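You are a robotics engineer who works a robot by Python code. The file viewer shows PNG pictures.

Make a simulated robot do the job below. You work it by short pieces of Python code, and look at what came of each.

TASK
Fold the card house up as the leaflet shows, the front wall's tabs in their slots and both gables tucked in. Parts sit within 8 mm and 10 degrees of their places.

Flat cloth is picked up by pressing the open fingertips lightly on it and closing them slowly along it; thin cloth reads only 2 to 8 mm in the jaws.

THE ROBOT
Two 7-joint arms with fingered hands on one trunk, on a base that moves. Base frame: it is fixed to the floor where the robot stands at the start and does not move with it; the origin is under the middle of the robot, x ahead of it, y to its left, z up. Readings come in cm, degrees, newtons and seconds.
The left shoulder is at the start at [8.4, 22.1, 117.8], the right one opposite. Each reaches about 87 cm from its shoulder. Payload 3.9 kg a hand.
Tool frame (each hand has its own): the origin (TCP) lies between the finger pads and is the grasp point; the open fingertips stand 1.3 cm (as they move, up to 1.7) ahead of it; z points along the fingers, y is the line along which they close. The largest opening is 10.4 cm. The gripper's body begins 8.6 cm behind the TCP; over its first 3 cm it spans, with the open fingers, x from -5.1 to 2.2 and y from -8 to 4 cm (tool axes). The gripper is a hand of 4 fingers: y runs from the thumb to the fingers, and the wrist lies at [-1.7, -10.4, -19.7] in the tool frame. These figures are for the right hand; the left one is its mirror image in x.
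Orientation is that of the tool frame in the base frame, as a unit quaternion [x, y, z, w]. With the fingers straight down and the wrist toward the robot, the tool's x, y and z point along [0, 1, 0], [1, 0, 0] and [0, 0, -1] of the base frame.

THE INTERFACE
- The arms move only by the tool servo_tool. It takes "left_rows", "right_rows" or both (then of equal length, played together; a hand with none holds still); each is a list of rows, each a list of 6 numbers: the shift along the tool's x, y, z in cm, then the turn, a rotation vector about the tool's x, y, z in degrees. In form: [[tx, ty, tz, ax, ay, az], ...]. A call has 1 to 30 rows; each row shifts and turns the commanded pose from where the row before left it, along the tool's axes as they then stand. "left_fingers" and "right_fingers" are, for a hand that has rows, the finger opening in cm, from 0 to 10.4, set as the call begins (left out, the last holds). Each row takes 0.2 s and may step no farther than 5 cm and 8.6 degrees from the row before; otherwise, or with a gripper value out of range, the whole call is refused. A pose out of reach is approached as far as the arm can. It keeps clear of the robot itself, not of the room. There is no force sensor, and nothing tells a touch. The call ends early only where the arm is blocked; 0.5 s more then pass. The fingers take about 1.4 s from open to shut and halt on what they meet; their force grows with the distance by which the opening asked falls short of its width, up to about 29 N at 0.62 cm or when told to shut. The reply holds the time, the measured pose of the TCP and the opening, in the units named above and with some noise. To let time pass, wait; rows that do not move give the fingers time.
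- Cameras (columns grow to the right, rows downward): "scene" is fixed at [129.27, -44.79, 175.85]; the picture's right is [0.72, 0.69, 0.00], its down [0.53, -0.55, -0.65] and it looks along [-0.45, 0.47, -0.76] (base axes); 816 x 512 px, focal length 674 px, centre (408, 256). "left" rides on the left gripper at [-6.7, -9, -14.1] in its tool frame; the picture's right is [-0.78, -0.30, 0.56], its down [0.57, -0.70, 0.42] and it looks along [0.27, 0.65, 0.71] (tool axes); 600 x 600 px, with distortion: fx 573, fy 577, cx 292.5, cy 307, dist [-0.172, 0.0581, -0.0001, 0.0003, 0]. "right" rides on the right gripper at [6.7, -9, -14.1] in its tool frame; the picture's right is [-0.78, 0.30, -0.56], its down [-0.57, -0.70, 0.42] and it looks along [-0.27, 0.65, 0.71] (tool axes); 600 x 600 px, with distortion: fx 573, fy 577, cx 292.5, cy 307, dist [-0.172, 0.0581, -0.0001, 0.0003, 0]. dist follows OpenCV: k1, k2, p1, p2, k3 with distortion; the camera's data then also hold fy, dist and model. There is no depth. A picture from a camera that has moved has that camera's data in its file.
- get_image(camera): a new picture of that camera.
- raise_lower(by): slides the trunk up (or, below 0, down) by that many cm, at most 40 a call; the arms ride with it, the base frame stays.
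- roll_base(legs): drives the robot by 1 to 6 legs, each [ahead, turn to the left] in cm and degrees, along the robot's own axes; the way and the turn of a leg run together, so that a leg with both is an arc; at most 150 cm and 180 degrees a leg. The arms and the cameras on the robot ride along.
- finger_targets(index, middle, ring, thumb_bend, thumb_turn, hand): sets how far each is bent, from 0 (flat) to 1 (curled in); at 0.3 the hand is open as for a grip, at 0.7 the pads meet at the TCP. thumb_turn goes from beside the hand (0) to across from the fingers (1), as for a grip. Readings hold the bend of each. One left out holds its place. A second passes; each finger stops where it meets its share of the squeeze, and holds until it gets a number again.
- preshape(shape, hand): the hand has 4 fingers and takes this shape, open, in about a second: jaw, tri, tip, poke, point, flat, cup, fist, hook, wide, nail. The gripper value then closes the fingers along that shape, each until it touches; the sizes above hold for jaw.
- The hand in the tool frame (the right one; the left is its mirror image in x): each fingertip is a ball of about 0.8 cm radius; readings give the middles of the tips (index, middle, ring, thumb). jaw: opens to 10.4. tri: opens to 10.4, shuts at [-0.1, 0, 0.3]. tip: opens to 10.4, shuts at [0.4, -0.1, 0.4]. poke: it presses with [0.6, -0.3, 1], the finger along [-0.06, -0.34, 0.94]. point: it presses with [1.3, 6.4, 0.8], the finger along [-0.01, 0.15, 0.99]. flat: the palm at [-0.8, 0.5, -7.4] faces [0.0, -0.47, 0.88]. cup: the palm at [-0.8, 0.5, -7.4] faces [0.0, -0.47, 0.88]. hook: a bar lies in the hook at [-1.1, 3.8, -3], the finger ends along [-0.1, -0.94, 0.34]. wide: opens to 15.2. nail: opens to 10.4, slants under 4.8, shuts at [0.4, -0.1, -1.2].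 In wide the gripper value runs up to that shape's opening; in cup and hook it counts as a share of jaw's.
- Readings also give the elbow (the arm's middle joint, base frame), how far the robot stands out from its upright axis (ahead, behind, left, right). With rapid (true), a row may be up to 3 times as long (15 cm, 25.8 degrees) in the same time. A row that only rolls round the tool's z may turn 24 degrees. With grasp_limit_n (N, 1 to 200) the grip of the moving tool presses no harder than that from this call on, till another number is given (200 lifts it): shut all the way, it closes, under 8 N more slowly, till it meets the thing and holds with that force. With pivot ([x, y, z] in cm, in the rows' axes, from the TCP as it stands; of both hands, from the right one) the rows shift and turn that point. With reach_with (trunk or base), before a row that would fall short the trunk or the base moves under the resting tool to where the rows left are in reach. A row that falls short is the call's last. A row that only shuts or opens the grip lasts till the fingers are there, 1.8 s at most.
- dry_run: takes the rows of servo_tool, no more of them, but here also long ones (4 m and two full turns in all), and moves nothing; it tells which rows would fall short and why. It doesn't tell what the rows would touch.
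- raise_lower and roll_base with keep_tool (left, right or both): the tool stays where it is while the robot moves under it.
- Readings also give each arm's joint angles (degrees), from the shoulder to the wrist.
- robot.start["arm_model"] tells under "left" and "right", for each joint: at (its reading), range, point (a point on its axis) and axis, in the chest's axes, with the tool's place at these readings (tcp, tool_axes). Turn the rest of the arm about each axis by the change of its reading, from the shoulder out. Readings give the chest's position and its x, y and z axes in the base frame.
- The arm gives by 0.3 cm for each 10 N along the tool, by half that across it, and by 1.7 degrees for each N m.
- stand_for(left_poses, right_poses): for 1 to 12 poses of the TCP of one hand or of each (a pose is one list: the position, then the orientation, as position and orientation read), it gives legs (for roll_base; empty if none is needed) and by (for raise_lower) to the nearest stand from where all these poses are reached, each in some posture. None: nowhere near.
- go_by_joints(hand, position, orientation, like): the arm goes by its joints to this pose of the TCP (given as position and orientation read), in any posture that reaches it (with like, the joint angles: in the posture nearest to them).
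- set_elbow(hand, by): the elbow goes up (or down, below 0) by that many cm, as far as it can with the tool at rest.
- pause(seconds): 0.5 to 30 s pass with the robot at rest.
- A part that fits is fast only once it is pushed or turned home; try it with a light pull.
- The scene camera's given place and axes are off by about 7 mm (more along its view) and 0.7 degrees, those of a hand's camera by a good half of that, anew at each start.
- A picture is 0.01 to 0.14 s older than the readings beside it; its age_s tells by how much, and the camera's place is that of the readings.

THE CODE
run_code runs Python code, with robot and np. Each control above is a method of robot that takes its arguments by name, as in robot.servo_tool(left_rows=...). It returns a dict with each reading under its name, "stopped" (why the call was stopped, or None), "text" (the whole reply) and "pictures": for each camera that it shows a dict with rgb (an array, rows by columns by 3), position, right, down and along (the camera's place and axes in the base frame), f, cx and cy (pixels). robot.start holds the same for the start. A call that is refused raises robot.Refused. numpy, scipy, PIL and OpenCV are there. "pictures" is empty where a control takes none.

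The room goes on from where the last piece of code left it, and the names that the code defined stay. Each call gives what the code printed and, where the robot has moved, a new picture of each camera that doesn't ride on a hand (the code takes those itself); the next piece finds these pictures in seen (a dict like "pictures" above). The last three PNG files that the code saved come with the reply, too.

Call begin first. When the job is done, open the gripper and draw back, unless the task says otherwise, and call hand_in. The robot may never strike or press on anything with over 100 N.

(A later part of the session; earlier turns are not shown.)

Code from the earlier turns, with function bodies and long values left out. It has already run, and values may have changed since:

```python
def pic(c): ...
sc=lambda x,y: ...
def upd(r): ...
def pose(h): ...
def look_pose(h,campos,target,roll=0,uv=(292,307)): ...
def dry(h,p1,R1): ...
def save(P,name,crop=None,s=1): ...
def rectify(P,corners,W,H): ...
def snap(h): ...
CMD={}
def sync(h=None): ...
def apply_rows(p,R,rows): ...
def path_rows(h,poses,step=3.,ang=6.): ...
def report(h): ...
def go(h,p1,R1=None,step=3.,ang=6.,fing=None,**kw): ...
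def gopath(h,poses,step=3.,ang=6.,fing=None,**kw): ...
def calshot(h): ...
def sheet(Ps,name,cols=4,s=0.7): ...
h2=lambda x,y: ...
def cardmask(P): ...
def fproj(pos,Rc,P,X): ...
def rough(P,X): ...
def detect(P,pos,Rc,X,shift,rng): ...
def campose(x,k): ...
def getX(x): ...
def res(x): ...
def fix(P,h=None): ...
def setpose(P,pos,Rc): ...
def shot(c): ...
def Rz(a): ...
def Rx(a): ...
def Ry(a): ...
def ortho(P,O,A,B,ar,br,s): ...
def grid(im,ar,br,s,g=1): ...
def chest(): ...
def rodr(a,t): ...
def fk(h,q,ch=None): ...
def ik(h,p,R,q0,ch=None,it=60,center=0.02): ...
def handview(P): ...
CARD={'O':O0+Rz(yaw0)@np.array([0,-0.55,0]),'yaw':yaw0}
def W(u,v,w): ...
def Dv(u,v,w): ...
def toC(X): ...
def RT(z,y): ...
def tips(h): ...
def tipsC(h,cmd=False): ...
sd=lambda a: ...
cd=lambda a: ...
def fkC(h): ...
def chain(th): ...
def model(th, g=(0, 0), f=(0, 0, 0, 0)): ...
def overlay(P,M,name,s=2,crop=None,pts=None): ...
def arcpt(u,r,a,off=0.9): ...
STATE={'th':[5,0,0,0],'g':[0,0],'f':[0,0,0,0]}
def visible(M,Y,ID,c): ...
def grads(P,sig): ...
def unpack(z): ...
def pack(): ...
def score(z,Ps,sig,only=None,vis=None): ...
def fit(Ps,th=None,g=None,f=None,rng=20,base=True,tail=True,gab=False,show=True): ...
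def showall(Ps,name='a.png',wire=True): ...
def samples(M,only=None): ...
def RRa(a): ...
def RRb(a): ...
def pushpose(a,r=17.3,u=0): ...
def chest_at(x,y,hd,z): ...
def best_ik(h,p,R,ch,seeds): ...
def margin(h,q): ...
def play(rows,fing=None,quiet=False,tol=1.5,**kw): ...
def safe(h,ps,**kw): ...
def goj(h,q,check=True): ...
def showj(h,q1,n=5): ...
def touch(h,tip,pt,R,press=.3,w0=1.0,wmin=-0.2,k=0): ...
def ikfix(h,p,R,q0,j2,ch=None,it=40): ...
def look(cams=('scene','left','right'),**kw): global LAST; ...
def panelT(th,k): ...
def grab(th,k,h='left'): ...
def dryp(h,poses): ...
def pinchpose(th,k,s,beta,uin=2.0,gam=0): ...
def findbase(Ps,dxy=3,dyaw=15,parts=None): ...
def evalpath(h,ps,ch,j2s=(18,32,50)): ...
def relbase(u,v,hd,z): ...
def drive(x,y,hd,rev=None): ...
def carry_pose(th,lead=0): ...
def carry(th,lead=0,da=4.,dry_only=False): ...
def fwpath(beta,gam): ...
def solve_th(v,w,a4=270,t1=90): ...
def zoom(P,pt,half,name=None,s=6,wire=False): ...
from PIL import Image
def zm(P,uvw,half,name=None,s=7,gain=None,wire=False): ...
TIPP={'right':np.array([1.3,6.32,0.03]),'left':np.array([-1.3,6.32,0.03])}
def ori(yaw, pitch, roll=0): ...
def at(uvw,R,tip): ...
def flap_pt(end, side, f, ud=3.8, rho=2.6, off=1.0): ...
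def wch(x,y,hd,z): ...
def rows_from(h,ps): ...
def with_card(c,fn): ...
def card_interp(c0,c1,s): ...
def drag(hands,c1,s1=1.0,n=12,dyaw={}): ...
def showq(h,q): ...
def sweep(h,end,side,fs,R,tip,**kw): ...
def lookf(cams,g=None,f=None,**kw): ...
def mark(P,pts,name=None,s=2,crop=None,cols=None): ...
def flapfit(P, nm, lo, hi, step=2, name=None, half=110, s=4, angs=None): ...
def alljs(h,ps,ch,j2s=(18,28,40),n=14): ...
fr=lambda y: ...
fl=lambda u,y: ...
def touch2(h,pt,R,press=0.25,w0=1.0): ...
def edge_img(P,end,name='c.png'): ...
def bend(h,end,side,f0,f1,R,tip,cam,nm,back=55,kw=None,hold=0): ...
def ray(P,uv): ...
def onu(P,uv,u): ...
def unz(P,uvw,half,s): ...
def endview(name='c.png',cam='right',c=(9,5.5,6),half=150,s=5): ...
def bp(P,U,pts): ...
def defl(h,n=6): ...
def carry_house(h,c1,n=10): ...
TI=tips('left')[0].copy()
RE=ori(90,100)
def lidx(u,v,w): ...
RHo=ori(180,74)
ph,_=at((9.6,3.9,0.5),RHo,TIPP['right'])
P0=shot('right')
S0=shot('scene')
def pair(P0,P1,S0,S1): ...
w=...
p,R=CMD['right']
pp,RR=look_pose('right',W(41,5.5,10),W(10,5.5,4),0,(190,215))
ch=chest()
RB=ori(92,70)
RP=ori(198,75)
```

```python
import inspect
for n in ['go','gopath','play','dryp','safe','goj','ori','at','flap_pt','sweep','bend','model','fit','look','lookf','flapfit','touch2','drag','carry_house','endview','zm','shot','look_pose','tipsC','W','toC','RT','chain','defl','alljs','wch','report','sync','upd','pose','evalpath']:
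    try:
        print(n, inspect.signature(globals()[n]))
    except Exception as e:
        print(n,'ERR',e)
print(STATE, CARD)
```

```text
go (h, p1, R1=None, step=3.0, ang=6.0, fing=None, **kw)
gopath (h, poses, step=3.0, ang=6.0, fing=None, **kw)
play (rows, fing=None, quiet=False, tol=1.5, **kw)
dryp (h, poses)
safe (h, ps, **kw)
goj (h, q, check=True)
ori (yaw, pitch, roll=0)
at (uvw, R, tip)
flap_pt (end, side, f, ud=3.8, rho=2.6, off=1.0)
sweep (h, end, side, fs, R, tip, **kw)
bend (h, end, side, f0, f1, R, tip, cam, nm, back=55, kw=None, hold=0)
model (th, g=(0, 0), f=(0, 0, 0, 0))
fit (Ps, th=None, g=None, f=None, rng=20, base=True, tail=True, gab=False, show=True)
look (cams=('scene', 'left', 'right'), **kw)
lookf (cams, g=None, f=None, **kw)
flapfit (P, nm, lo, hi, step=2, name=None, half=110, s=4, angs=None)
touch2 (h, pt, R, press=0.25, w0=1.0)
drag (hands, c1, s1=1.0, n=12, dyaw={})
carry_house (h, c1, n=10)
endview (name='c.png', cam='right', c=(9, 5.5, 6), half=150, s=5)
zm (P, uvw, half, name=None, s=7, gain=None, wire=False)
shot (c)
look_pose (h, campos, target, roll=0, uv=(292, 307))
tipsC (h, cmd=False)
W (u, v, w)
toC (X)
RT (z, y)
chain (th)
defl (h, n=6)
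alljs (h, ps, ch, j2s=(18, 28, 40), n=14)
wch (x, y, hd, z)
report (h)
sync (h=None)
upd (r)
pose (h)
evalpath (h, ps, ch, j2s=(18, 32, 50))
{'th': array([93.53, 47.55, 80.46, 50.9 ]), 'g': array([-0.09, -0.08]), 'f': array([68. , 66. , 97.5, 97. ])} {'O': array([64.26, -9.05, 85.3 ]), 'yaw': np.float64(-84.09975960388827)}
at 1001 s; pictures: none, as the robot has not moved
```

```python
P,U=endview()
from PIL import Image
Ps={c:shot(c) for c in ['scene','left']}
Image.fromarray(Ps['left']['rgb']).save('l.png')
zm(Ps['scene'],(0,5.5,4),110,'s.png',s=5)
report('left');report('right')
print(np.round(chain(STATE['th']),2))
```

```text
left at [ 70.44 -13.01 103.57] meas-cmd [ 0.02  0.06 -0.12] rot [ 0.27  0.4  -0.18] w 9.73 J [139, 34, -146, 92, -2, 31, 143] t 998.9
right at [ 75.02 -33.83  86.01] meas-cmd [ 0.01 -0.06 -0.06] rot [ 0.18 -0.02  0.23] w 9.63 J [-27, 14, 12, 113, -88, 58, 137] t 998.9
Traceback (most recent call last):
  File "code163", line 7, in <module>
    print(np.round(chain(STATE['th']),2))
          ~~~~~~~~^^^^^^^^^^^^^^^^^^^^^^
ValueError: setting an array element with a sequence. The requested array has an inhomogeneous shape after 1 dimensions. The detected shape was (2,) + inhomogeneous part.
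at 1005 s; pictures: c.png, l.png, s.png
```

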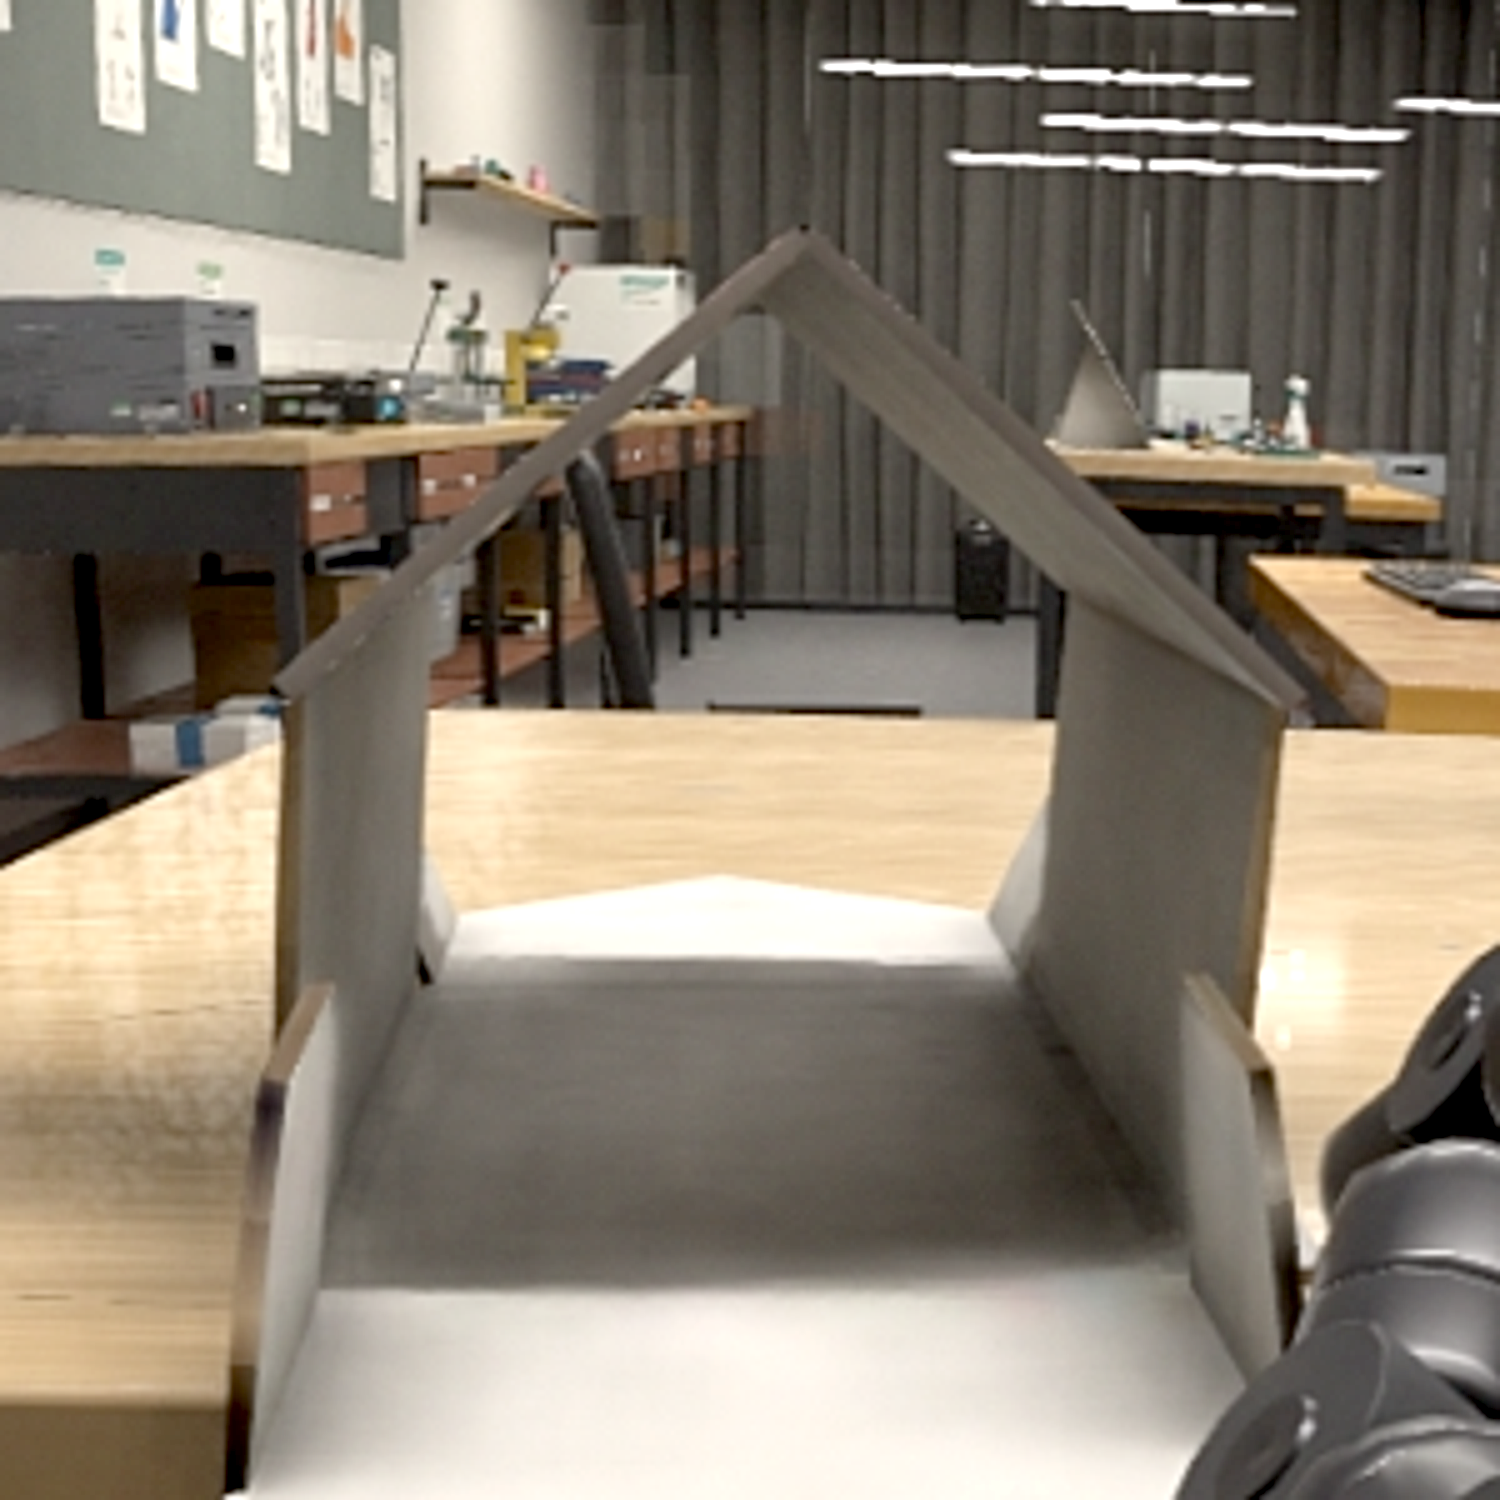

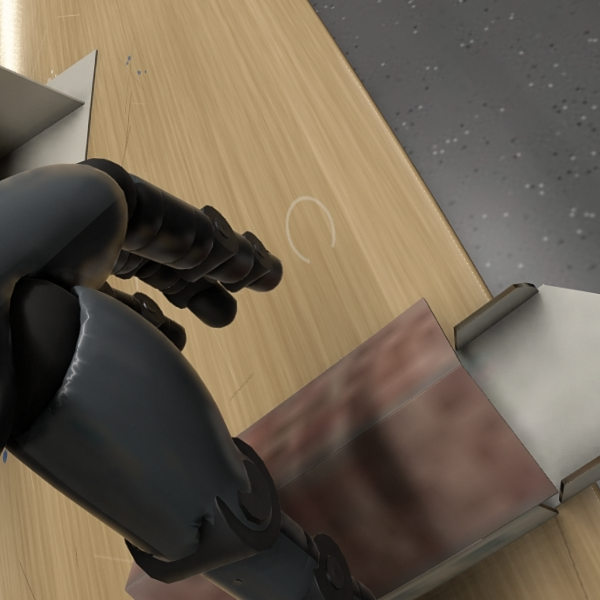

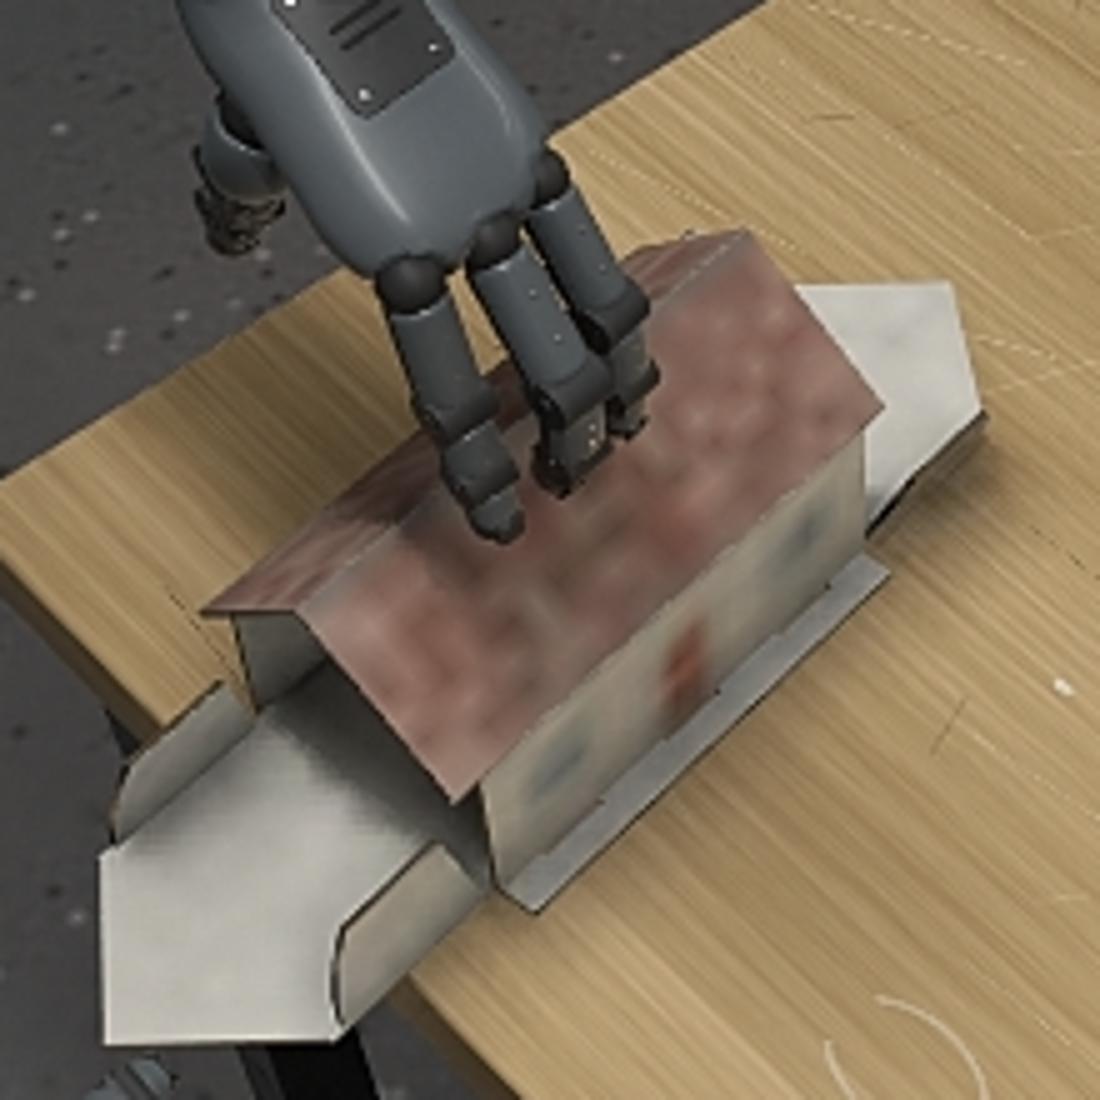

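```python
r=robot.preshape(shape='wide',hand='left'); upd(r)
print(r['text'][:1500])
def tipsT(h):
    p,R=pose(h)
    t=tips(h)
    return t
print(tips('left'))
print(tipsC('left'))
```

```text
t: 1008.4
left_position: [70.44, -13.01, 103.57]
left_orientation: [0.684, 0.724, -0.064, -0.064]
left_grip_width: 15.07
left_shape: wide
left_bend: [0.14, 0.17, 0.14, 0.0, 0.96]
left_fingertips: [[-1.5, 8.25, -1.35], [1.11, 8.14, -1.28], [3.7, 8.15, -1.49], [0.03, -8.36, -1.4]]
left_joint angles: [138.9, 34.4, -145.5, 92.0, -2.3, 30.7, 142.8]
left_elbow: [33.87, -20.78, 140.72]
right_position: [75.04, -33.82, 86.0]
right_orientation: [0.107, 0.905, 0.288, -0.293]
right_grip_width: 9.63
right_shape: point
right_bend: [0.3, 1.0, 1.0, 0.99, 0.88]
right_fingertips: [[1.39, 6.27, 0.0], [-1.09, -0.71, -5.57], [-2.97, -1.03, -6.11], [1.79, 3.0, -2.58]]
right_joint angles: [-27.0, 13.5, 11.7, 113.0, -88.2, 58.2, 136.6]
right_elbow: [57.0, -77.34, 90.67]
trunk travel left (down, up): [-61.9, 32.1]
robot x, y, heading: [35.79, -56.92, 54.9]
stands out: [65.4, 23.9, 28.5, 42.5]
chest position: [35.75, -57.05, 116.55]
chest axes: [[0.572, 0.8202, -0.0001], [-0.8202, 0.572, 0.0001], [0.0001, 0.0, 1.0]]
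[[-1.5   8.25 -1.35]
 [ 1.11  8.14 -1.28]
 [ 3.7   8.15 -1.49]
 [ 0.03 -8.36 -1.4 ]]
[[ 6.46 14.01 18.1 ]
 [ 3.85 14.02 18.07]
 [ 1.27 14.18 18.29]
 [ 4.19 -2.23 21.15]]
at 1008 s; pictures: scene
```

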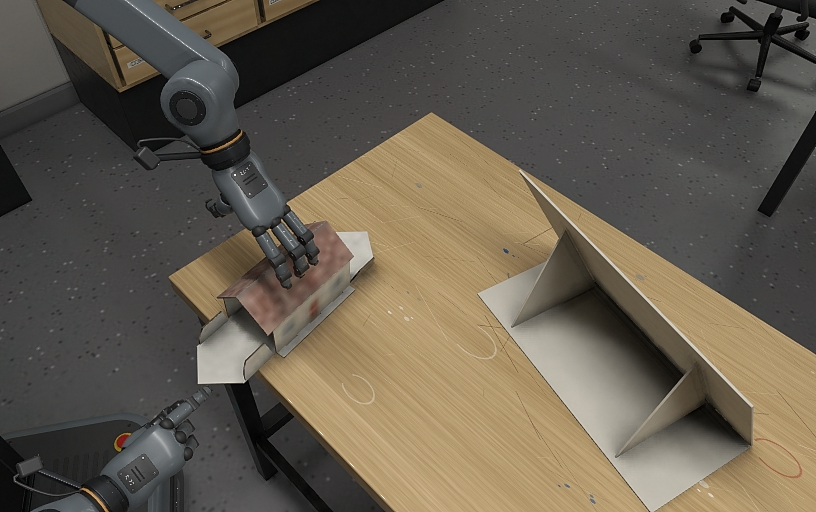

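```python
WT={}
def grip(h,w,n=1,**kw):
    r=robot.servo_tool(**{h+'_rows':[[0]*6]*n,h+'_fingers':w},**kw); upd(r); return r
for w in [13.5,12,10.5,9,7.5,6.5,15.2]:
    r=grip('left',w,3)
    WT[w]=tips('left').copy()
    print(w,r['left_grip_width'],r['left_bend'],np.round(WT[w],2).tolist())
for lean in [0,10,15]:
    R=ori(90,90)
    # lean the hand away from the house (toward -u): rotate about card v
    R2=RT(Dv(sd(lean),0,-cd(lean)),Dv(0,1,0)) if True else R
    print(lean,np.round(R,2).tolist(),np.round(R2,2).tolist())
    print(dryp('left',[(W(-12.3,5.5,18),R2),(W(-12.3,5.5,2.5),R2)]))
```

```text
13.5 13.52 [0.21, 0.21, 0.19, 0.0, 0.97] [[-1.43, 7.45, -0.66], [1.21, 7.56, -0.69], [3.64, 7.48, -1.01], [-0.02, -7.7, -0.65]]
12 12.02 [0.27, 0.26, 0.25, 0.02, 0.97] [[-1.29, 6.7, -0.2], [1.09, 6.74, 0.04], [3.61, 6.81, -0.51], [-0.03, -6.74, -0.29]]
10.5 10.49 [0.31, 0.3, 0.3, 0.3, 0.98] [[-1.18, 5.9, 0.26], [1.08, 6.0, 0.33], [3.44, 5.98, 0.08], [0.03, -6.04, 0.09]]
9 9.09 [0.36, 0.35, 0.35, 0.34, 0.98] [[-1.21, 5.2, 0.4], [1.12, 5.38, 0.41], [3.4, 5.35, 0.02], [0.0, -5.28, 0.3]]
7.5 7.38 [0.41, 0.41, 0.41, 0.43, 0.99] [[-1.11, 4.37, 0.45], [1.07, 4.56, 0.39], [3.33, 4.57, 0.01], [0.02, -4.47, 0.29]]
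6.5 6.47 [0.45, 0.45, 0.45, 0.46, 0.99] [[-1.02, 3.96, 0.42], [1.14, 4.08, 0.43], [3.31, 3.95, -0.04], [-0.01, -4.12, 0.26]]
15.2 15.18 [0.14, 0.16, 0.13, 0.0, 0.96] [[-1.58, 8.19, -1.46], [1.04, 8.42, -1.27], [3.71, 8.33, -1.69], [0.05, -8.39, -1.4]]
0 [[-0.1, 0.99, 0.0], [0.99, 0.1, 0.0], [-0.0, 0.0, -1.0]] [[0.98, 0.2, 0.0], [0.2, -0.98, 0.0], [0.0, 0.0, -1.0]]
left hand would fall short: row 7, 8, 9, 10, 11, 12, 13, 14, 15, 16 (row 7: the arm is stretched; short by 1.5 cm and 7.0 degrees; no clear posture reaches the last pose from here; it does with the base 10.0 cm ahead and 0.0 to the left; it does with the tool turned by [25.0, -16.0, 0.0] degrees about the base axes; with reach_with the robot looks for a place from which the rows are in reach)
left fingertips at the last pose, as now bent (base frame): [[68.6, -4.5, 89.2], [71.2, -4.2, 89.0], [73.7, -3.5, 89.4], [66.6, 12.0, 89.1]]
10 [[-0.1, 0.99, 0.0], [0.99, 0.1, 0.0], [-0.0, 0.0, -1.0]] [[0.96, 0.2, -0.17], [0.2, -0.98, -0.04], [-0.17, -0.0, -0.98]]
left hand would fall short: row 6, 7, 8, 9, 10, 11, 12, 13, 14, 15, 16 (row 6: joint 3 at its end (1 is at the shoulder); short by 0.9 cm and 4.0 degrees; no clear posture reaches the last pose from here; it does with the base 20.0 cm ahead and 0.0 to the left; with reach_with the robot looks for a place from which the rows are in reach)
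left fingertips at the last pose, as now bent (base frame): [[68.9, -4.5, 89.4], [71.4, -4.1, 88.8], [73.9, -3.5, 88.7], [66.9, 12.1, 89.1]]
15 [[-0.1, 0.99, 0.0], [0.99, 0.1, 0.0], [-0.0, 0.0, -1.0]] [[0.95, 0.2, -0.25], [0.2, -0.98, -0.05], [-0.26, -0.0, -0.97]]
left hand would fall short: row 6, 7, 8, 9, 10, 11, 12, 13, 14, 15, 16 (row 6: joint 3 at its end (1 is at the shoulder); short by 1.7 cm and 8.0 degrees; no clear posture reaches the last pose from here; it does with the base 20.0 cm ahead and 0.0 to the left; with reach_with the robot looks for a place from which the rows are in reach)
left fingertips at the last pose, as now bent (base frame): [[69.0, -4.4, 89.6], [71.4, -4.1, 88.7], [74.0, -3.5, 88.4], [67.0, 12.1, 89.1]]
at 1019 s; pictures: scene
```

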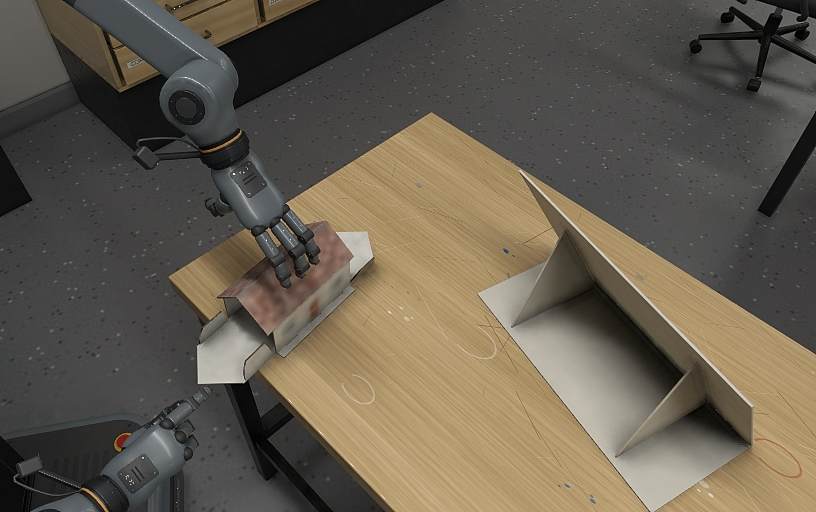

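```python
print(np.round(RT((0,0,-1),(0,1,0)),2).tolist())
ch=chest() if len(inspect.signature(chest).parameters)==0 else None
for lean in [0,8,15]:
    R2=RT((sd(lean),0,-cd(lean)),(0,1,0))
    print(lean)
    dryp('left',[(W(-12.3,5.5,18),R2),(W(-12.3,5.5,2.5),R2)])
M=model(STATE['th'],STATE['g'],STATE['f'])
print(type(M), M.keys() if isinstance(M,dict) else len(M))
if isinstance(M,dict):
    for k,v in M.items(): print(k,np.round(v,2).tolist())
```

```text
[[-0.1, 0.99, 0.0], [0.99, 0.1, 0.0], [0.0, 0.0, -1.0]]
0
8
15
<class 'dict'> dict_keys(['floor', 'slot0', 'slot1', 'slot2', 'back', 'roof1', 'roof2', 'front', 'tab0', 'tab1', 'tab2', 'gN', 'fNb', 'fNf', 'gF', 'fFb', 'fFf'])
floor [[-8.5, 0.0, 0.0], [8.5, 0.0, 0.0], [8.5, 12.35, 0.0], [-8.5, 12.35, 0.0]]
slot0 [[-6.8, 10.7, 0.0], [-4.2, 10.7, 0.0], [-4.2, 11.2, 0.0], [-6.8, 11.2, 0.0]]
slot1 [[-1.3, 10.7, 0.0], [1.3, 10.7, 0.0], [1.3, 11.2, 0.0], [-1.3, 11.2, 0.0]]
slot2 [[4.2, 10.7, 0.0], [6.8, 10.7, 0.0], [6.8, 11.2, 0.0], [4.2, 11.2, 0.0]]
back [[-8.65, 0.0, -0.12], [8.65, 0.0, -0.12], [8.65, 0.43, 6.87], [-8.65, 0.43, 6.87]]
roof1 [[-9.7, 0.43, 6.87], [9.7, 0.43, 6.87], [9.7, 6.03, 11.39], [-9.7, 6.03, 11.39]]
roof2 [[-9.7, 6.03, 11.39], [9.7, 6.03, 11.39], [9.7, 11.42, 6.62], [-9.7, 11.42, 6.62]]
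front [[-8.65, 11.42, 6.62], [8.65, 11.42, 6.62], [8.65, 11.13, -0.21], [-8.65, 11.13, -0.21]]
tab0 [[-6.7, 11.13, -0.21], [-6.53, 11.12, -0.51], [-4.47, 11.12, -0.51], [-4.3, 11.13, -0.21]]
tab1 [[-1.2, 11.13, -0.21], [-1.03, 11.12, -0.51], [1.03, 11.12, -0.51], [1.2, 11.13, -0.21]]
tab2 [[4.3, 11.13, -0.21], [4.47, 11.12, -0.51], [6.53, 11.12, -0.51], [6.7, 11.13, -0.21]]
gN [[-8.55, 0.25, -0.12], [-15.45, 0.25, -0.13], [-19.8, 5.48, -0.14], [-15.45, 10.7, -0.13], [-8.55, 10.7, -0.12]]
fNb [[-9.0, 0.25, -0.12], [-9.91, -1.22, 3.52], [-13.81, -1.17, 3.38], [-14.45, -0.76, 2.37], [-14.85, -0.24, 1.08], [-14.95, 0.25, -0.13]]
fNf [[-9.0, 10.7, -0.12], [-9.91, 12.3, 3.47], [-13.81, 12.24, 3.32], [-14.45, 11.8, 2.34], [-14.85, 11.23, 1.06], [-14.95, 10.7, -0.13]]
gF [[8.55, 0.25, -0.12], [15.45, 0.25, -0.13], [19.8, 5.48, -0.14], [15.45, 10.7, -0.13], [8.55, 10.7, -0.12]]
fFb [[9.0, 0.25, -0.12], [9.91, 0.76, 3.77], [13.81, 0.74, 3.62], [14.45, 0.6, 2.55], [14.85, 0.42, 1.16], [14.95, 0.25, -0.13]]
fFf [[9.0, 10.7, -0.12], [9.91, 10.22, 3.78], [13.81, 10.24, 3.62], [14.45, 10.37, 2.55], [14.85, 10.54, 1.16], [14.95, 10.7, -0.13]]
at 1019 s; pictures: scene
```

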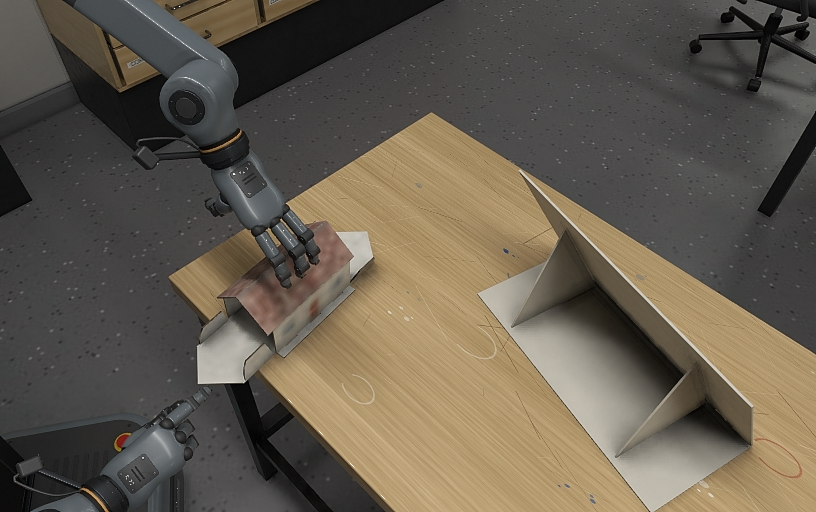

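```python
RN=RT((sd(8),0,-cd(8)),(0,1,0))
print(dryp('left',[(W(-12.4,5.48,18),RN),(W(-12.4,5.48,2.5),RN)]))
safe('left',[(W(-12.6,5.48,18),RN),(W(-12.6,5.48,9),RN)])
report('left')
out=look()
print(STATE,CARD)
```

```text
every row is in reach
left fingertips at the last pose, as now bent (base frame): [[76.6, 3.5, 89.4], [76.6, 6.1, 88.8], [76.2, 8.7, 88.9], [60.0, 3.3, 89.1]]
left at [68.34  4.06 94.27] meas-cmd [-0.08  0.01 -0.03] rot [-0.14  0.24 -0.06] w 15.18 J [100, 46, -125, 64, -9, 37, 125] t 1021.1
left at [68.34  4.06 94.27] meas-cmd [-0.08  0.01 -0.03] rot [-0.14  0.24 -0.06] w 15.18 J [100, 46, -125, 64, -9, 37, 125] t 1021.1
FIT O [64.32 -9.03 85.3 ] yaw -84.3 th [93.6 47.  80.5 51.8] cum [ 93.6 140.6 221.  272.8] g [-0. -0.] f [68. 66. 98. 97.] tip [11.1  -0.11] score 270
{'th': array([93.6 , 46.97, 80.46, 51.76]), 'g': array([-0.09, -0.08]), 'f': array([68. , 66. , 97.5, 97. ])} {'O': array([64.32, -9.03, 85.3 ]), 'yaw': np.float64(-84.28387860751704)}
at 1021 s; pictures: scene, a.png, b.png
```

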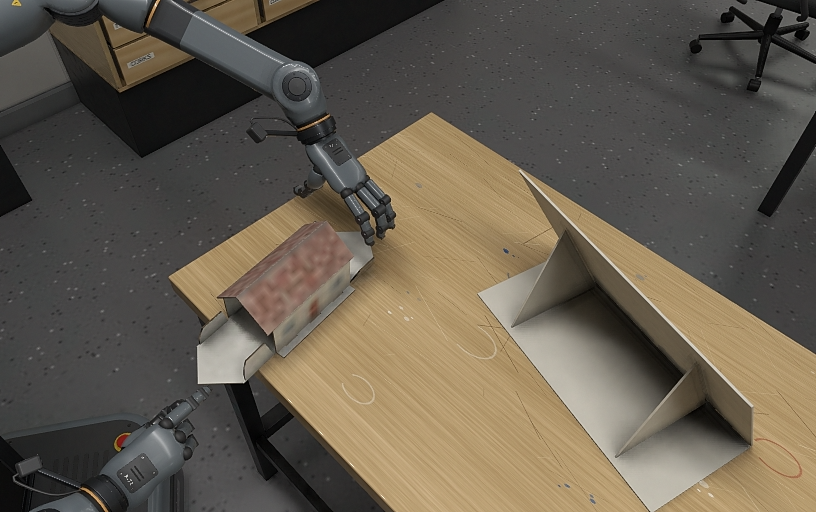

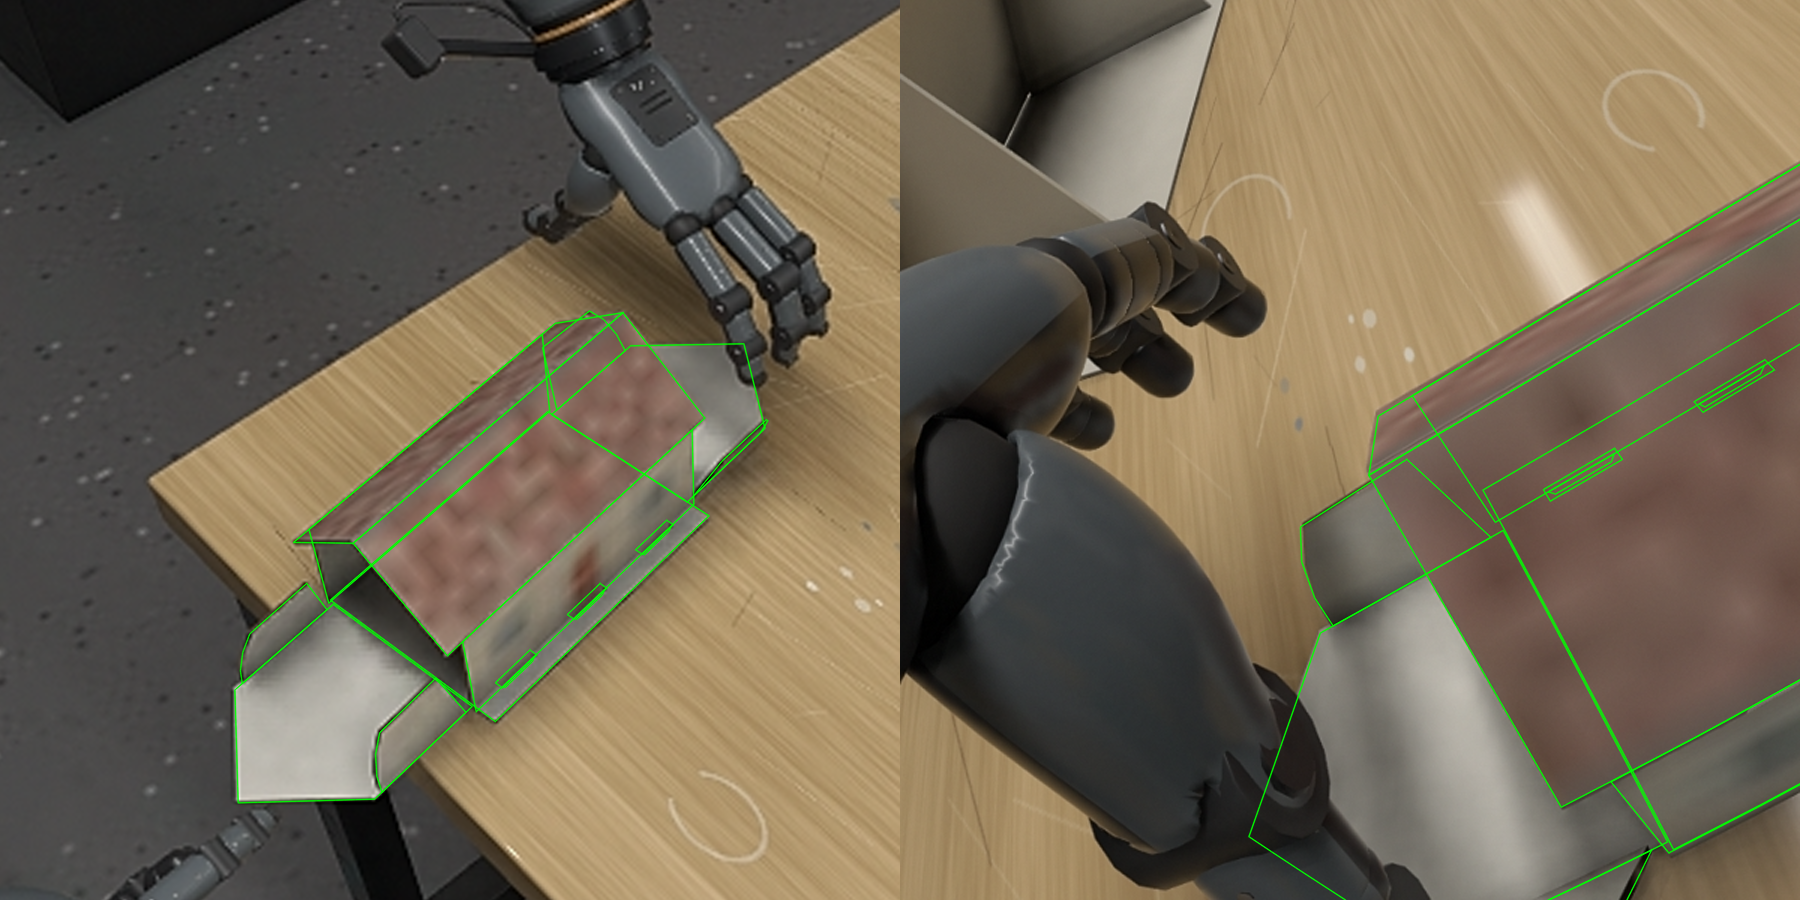

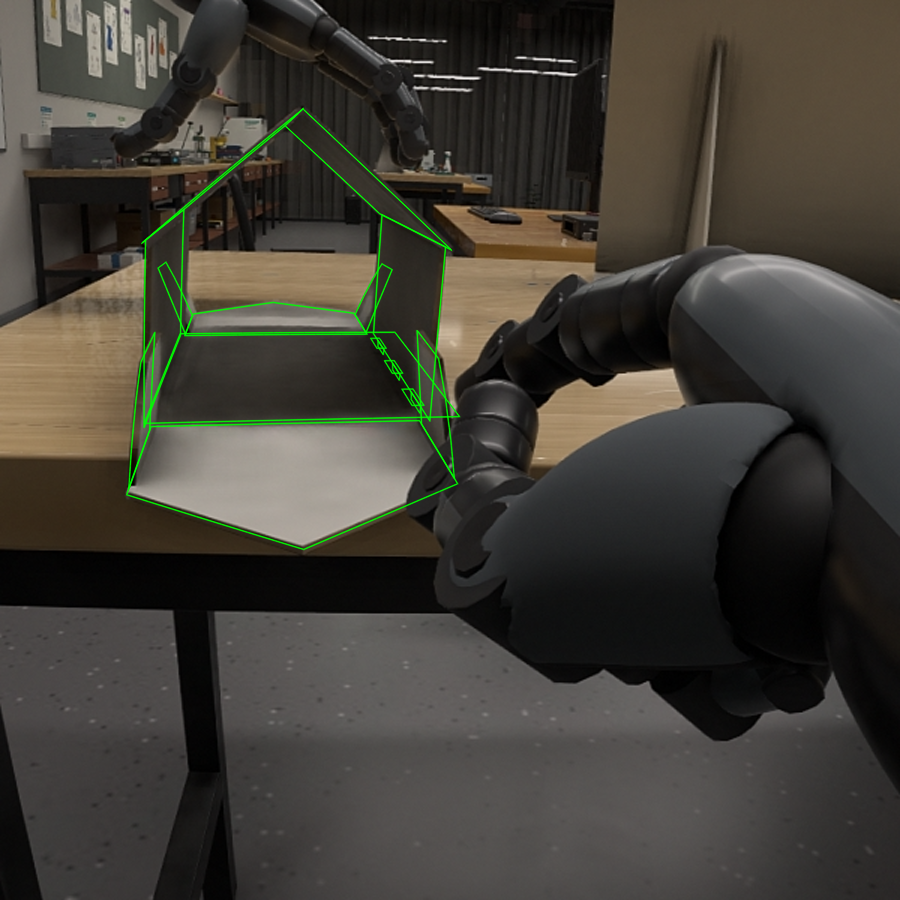

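```python
go('left',W(-12.6,5.48,2.6),RN,step=1.5)
print(tipsC('left'))
for w in [14,13,12,11]:
    r=grip('left',w,2); print(w,r['left_grip_width'],np.round(tipsC('left'),2).tolist())
go('left',W(-12.6,5.48,2.9),RN,step=1.0)
r=grip('left',10.2,2); print(r['left_grip_width'],np.round(tipsC('left'),2).tolist())
P,U=endview(c=(-9,5.5,4),half=80,s=8)
Pl=shot('left'); Image.fromarray(Pl['rgb']).resize((1200,1200),Image.LANCZOS).save('l.png')
```

```text
left at [68.41  4.19 87.87] meas-cmd [-0.11  0.14 -0.03] rot [-0.14  0.24 -0.06] w 15.18 J [92, 43, -123, 60, -8, 34, 120] t 1022.5
[[-11.41  13.59   4.2 ]
 [-13.98  13.81   3.64]
 [-16.68  13.72   3.68]
 [-12.98  -3.     3.99]]
14 14.11 [[-11.52, 13.05, 3.72], [-14.0, 13.24, 3.21], [-16.57, 13.15, 3.2], [-12.92, -2.51, 3.67]]
13 13.53 [[-11.71, 12.88, 3.47], [-14.11, 12.72, 2.91], [-16.6, 12.46, 2.73], [-12.95, -1.87, 3.16]]
12 11.9 [[-11.55, 11.68, 2.66], [-13.9, 11.58, 2.29], [-16.22, 11.59, 2.04], [-12.73, -0.29, 2.63]]
11 9.18 [[-11.54, 10.54, 2.36], [-13.69, 10.74, 2.05], [-16.07, 10.62, 2.16], [-12.7, 1.07, 2.18]]
left at [68.4   4.2  88.06] meas-cmd [-0.12  0.15 -0.14] rot [-0.13  0.24  0.01] w 9.18 J [92, 43, -123, 60, -8, 34, 121] t 1027.5
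9.24 [[-11.61, 10.47, 2.42], [-13.79, 10.58, 2.15], [-16.21, 10.67, 2.24], [-12.71, 0.74, 2.36]]
at 1030 s; pictures: scene, c.png, l.png
```

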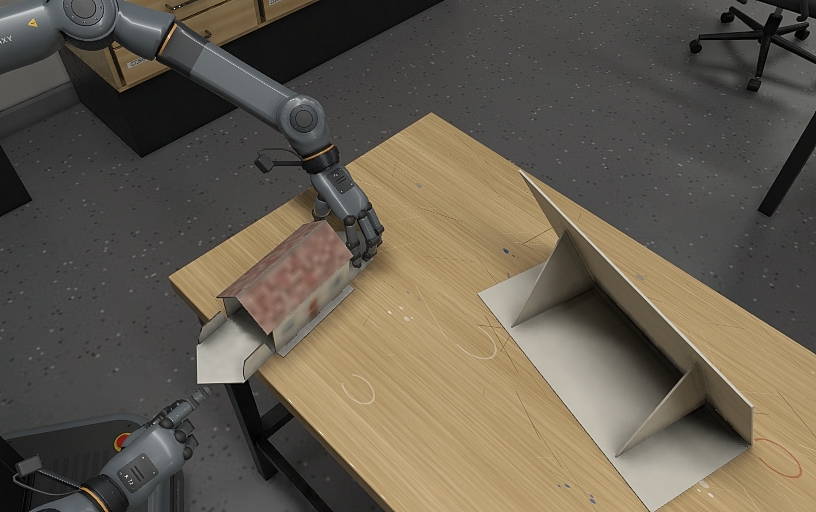

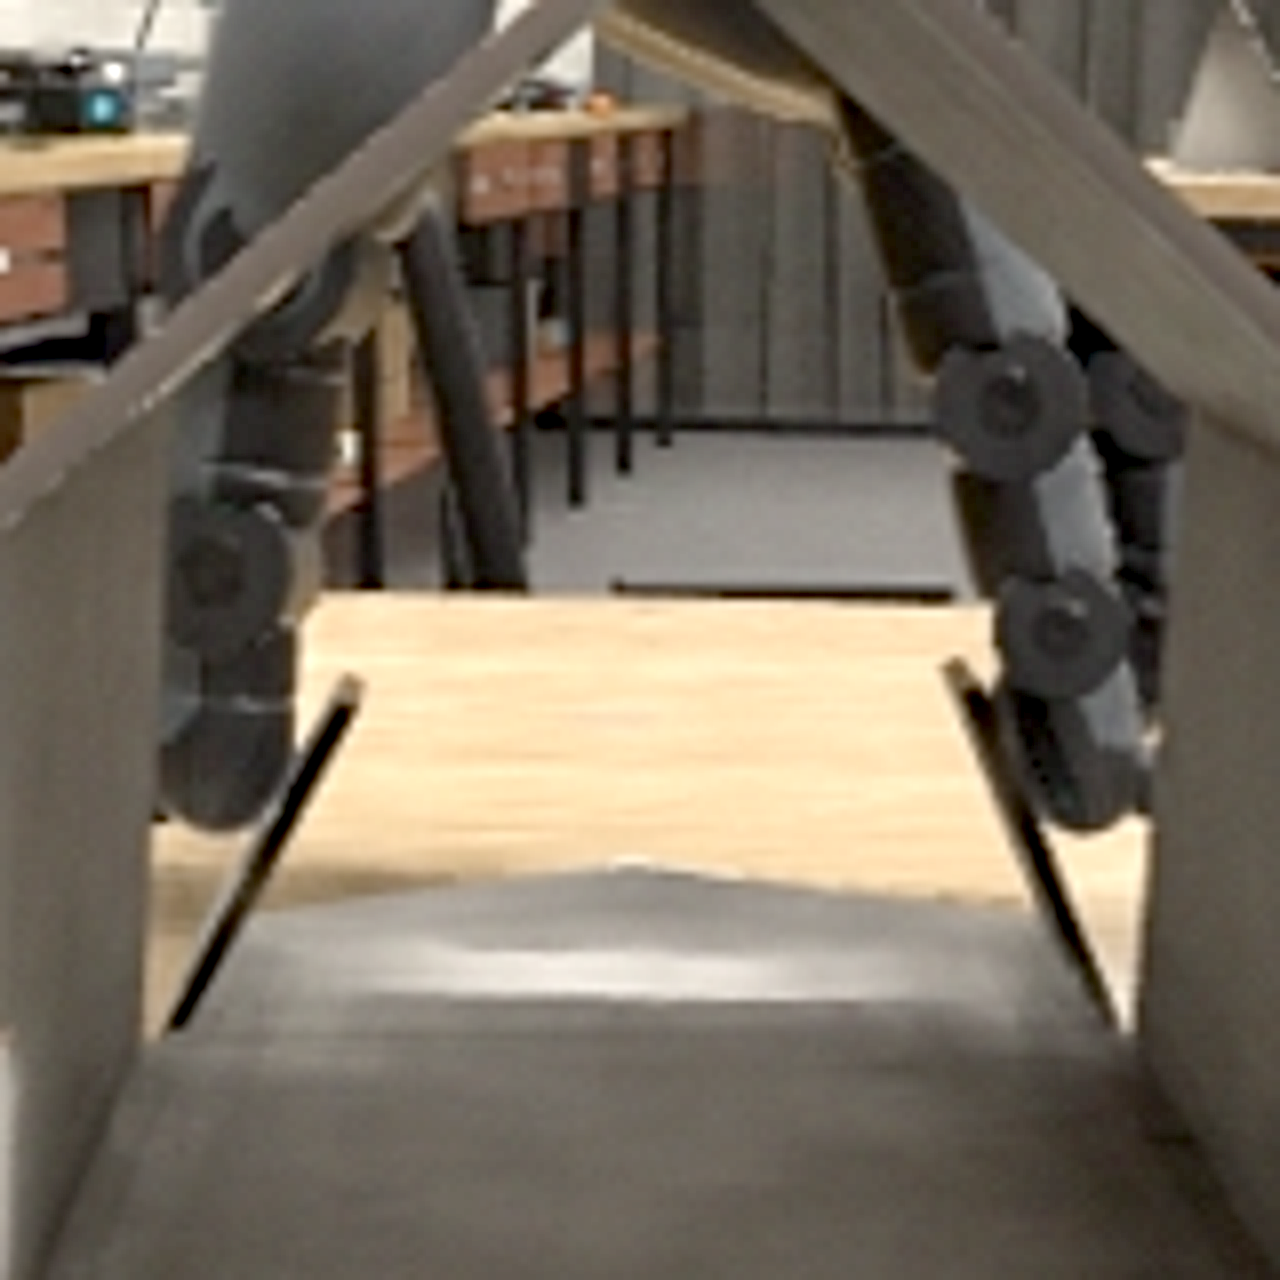

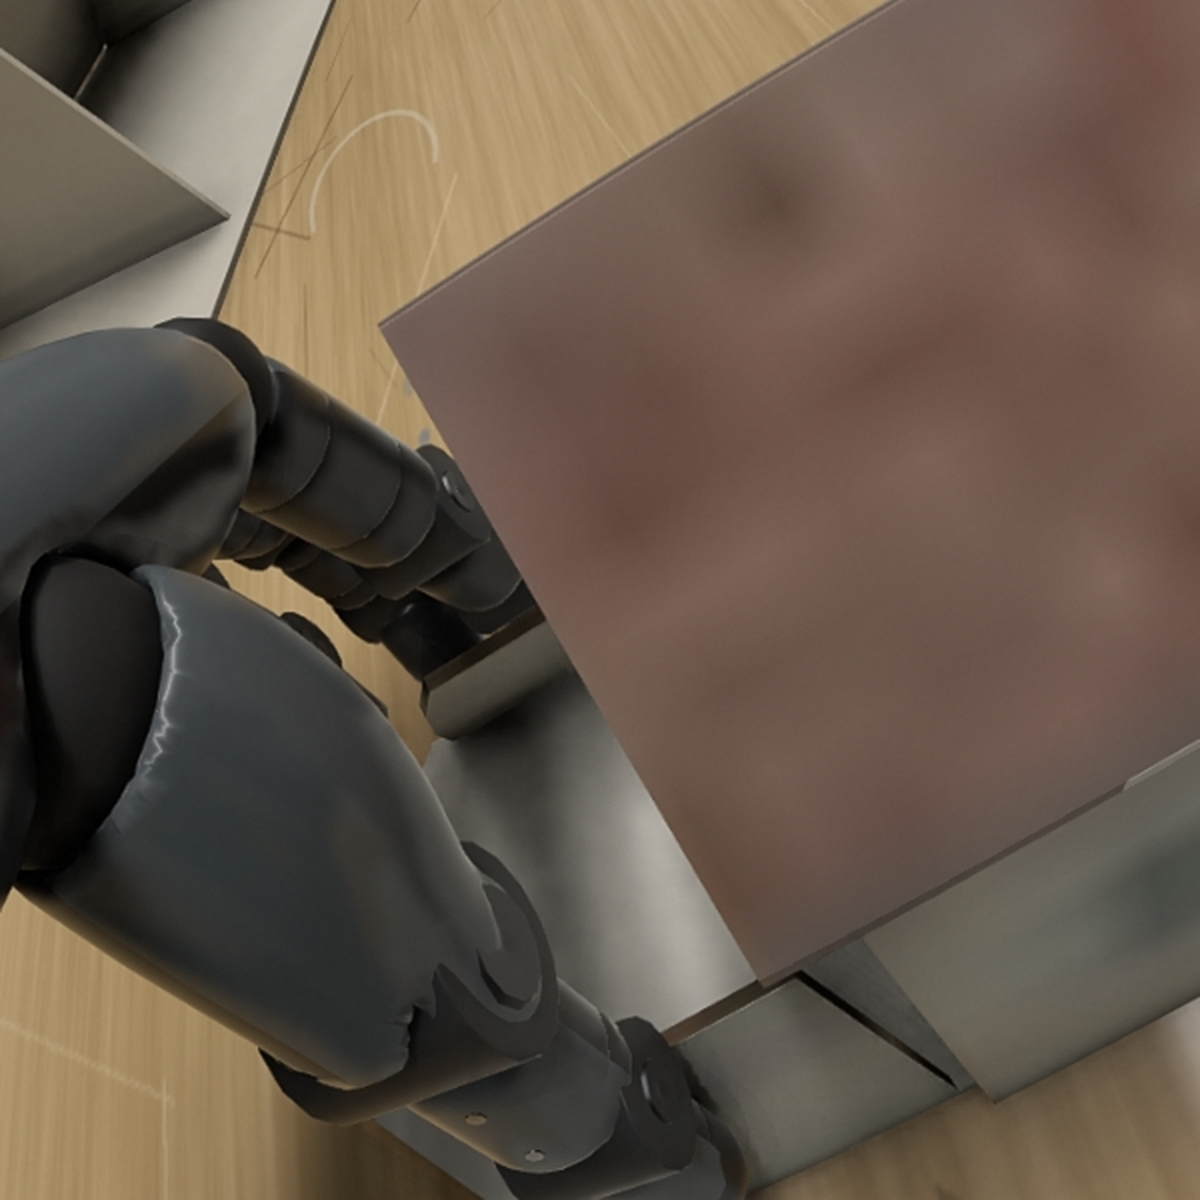

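```python
r=robot.pause(seconds=20); upd(r); print(r['left_grip_width'],np.round(tipsC('left'),2).tolist())
P,U=endview('a.png',c=(-9,5.5,4),half=80,s=6)
r=grip('left',14,4); print(r['left_grip_width'])
P,U=endview(c=(-9,5.5,4),half=80,s=8)
```

```text
9.13 [[-11.57, 10.57, 2.51], [-13.89, 10.51, 2.23], [-16.18, 10.1, 2.23], [-12.79, 0.02, 2.59]]
14.0
at 1052 s; pictures: scene, a.png, c.png
```

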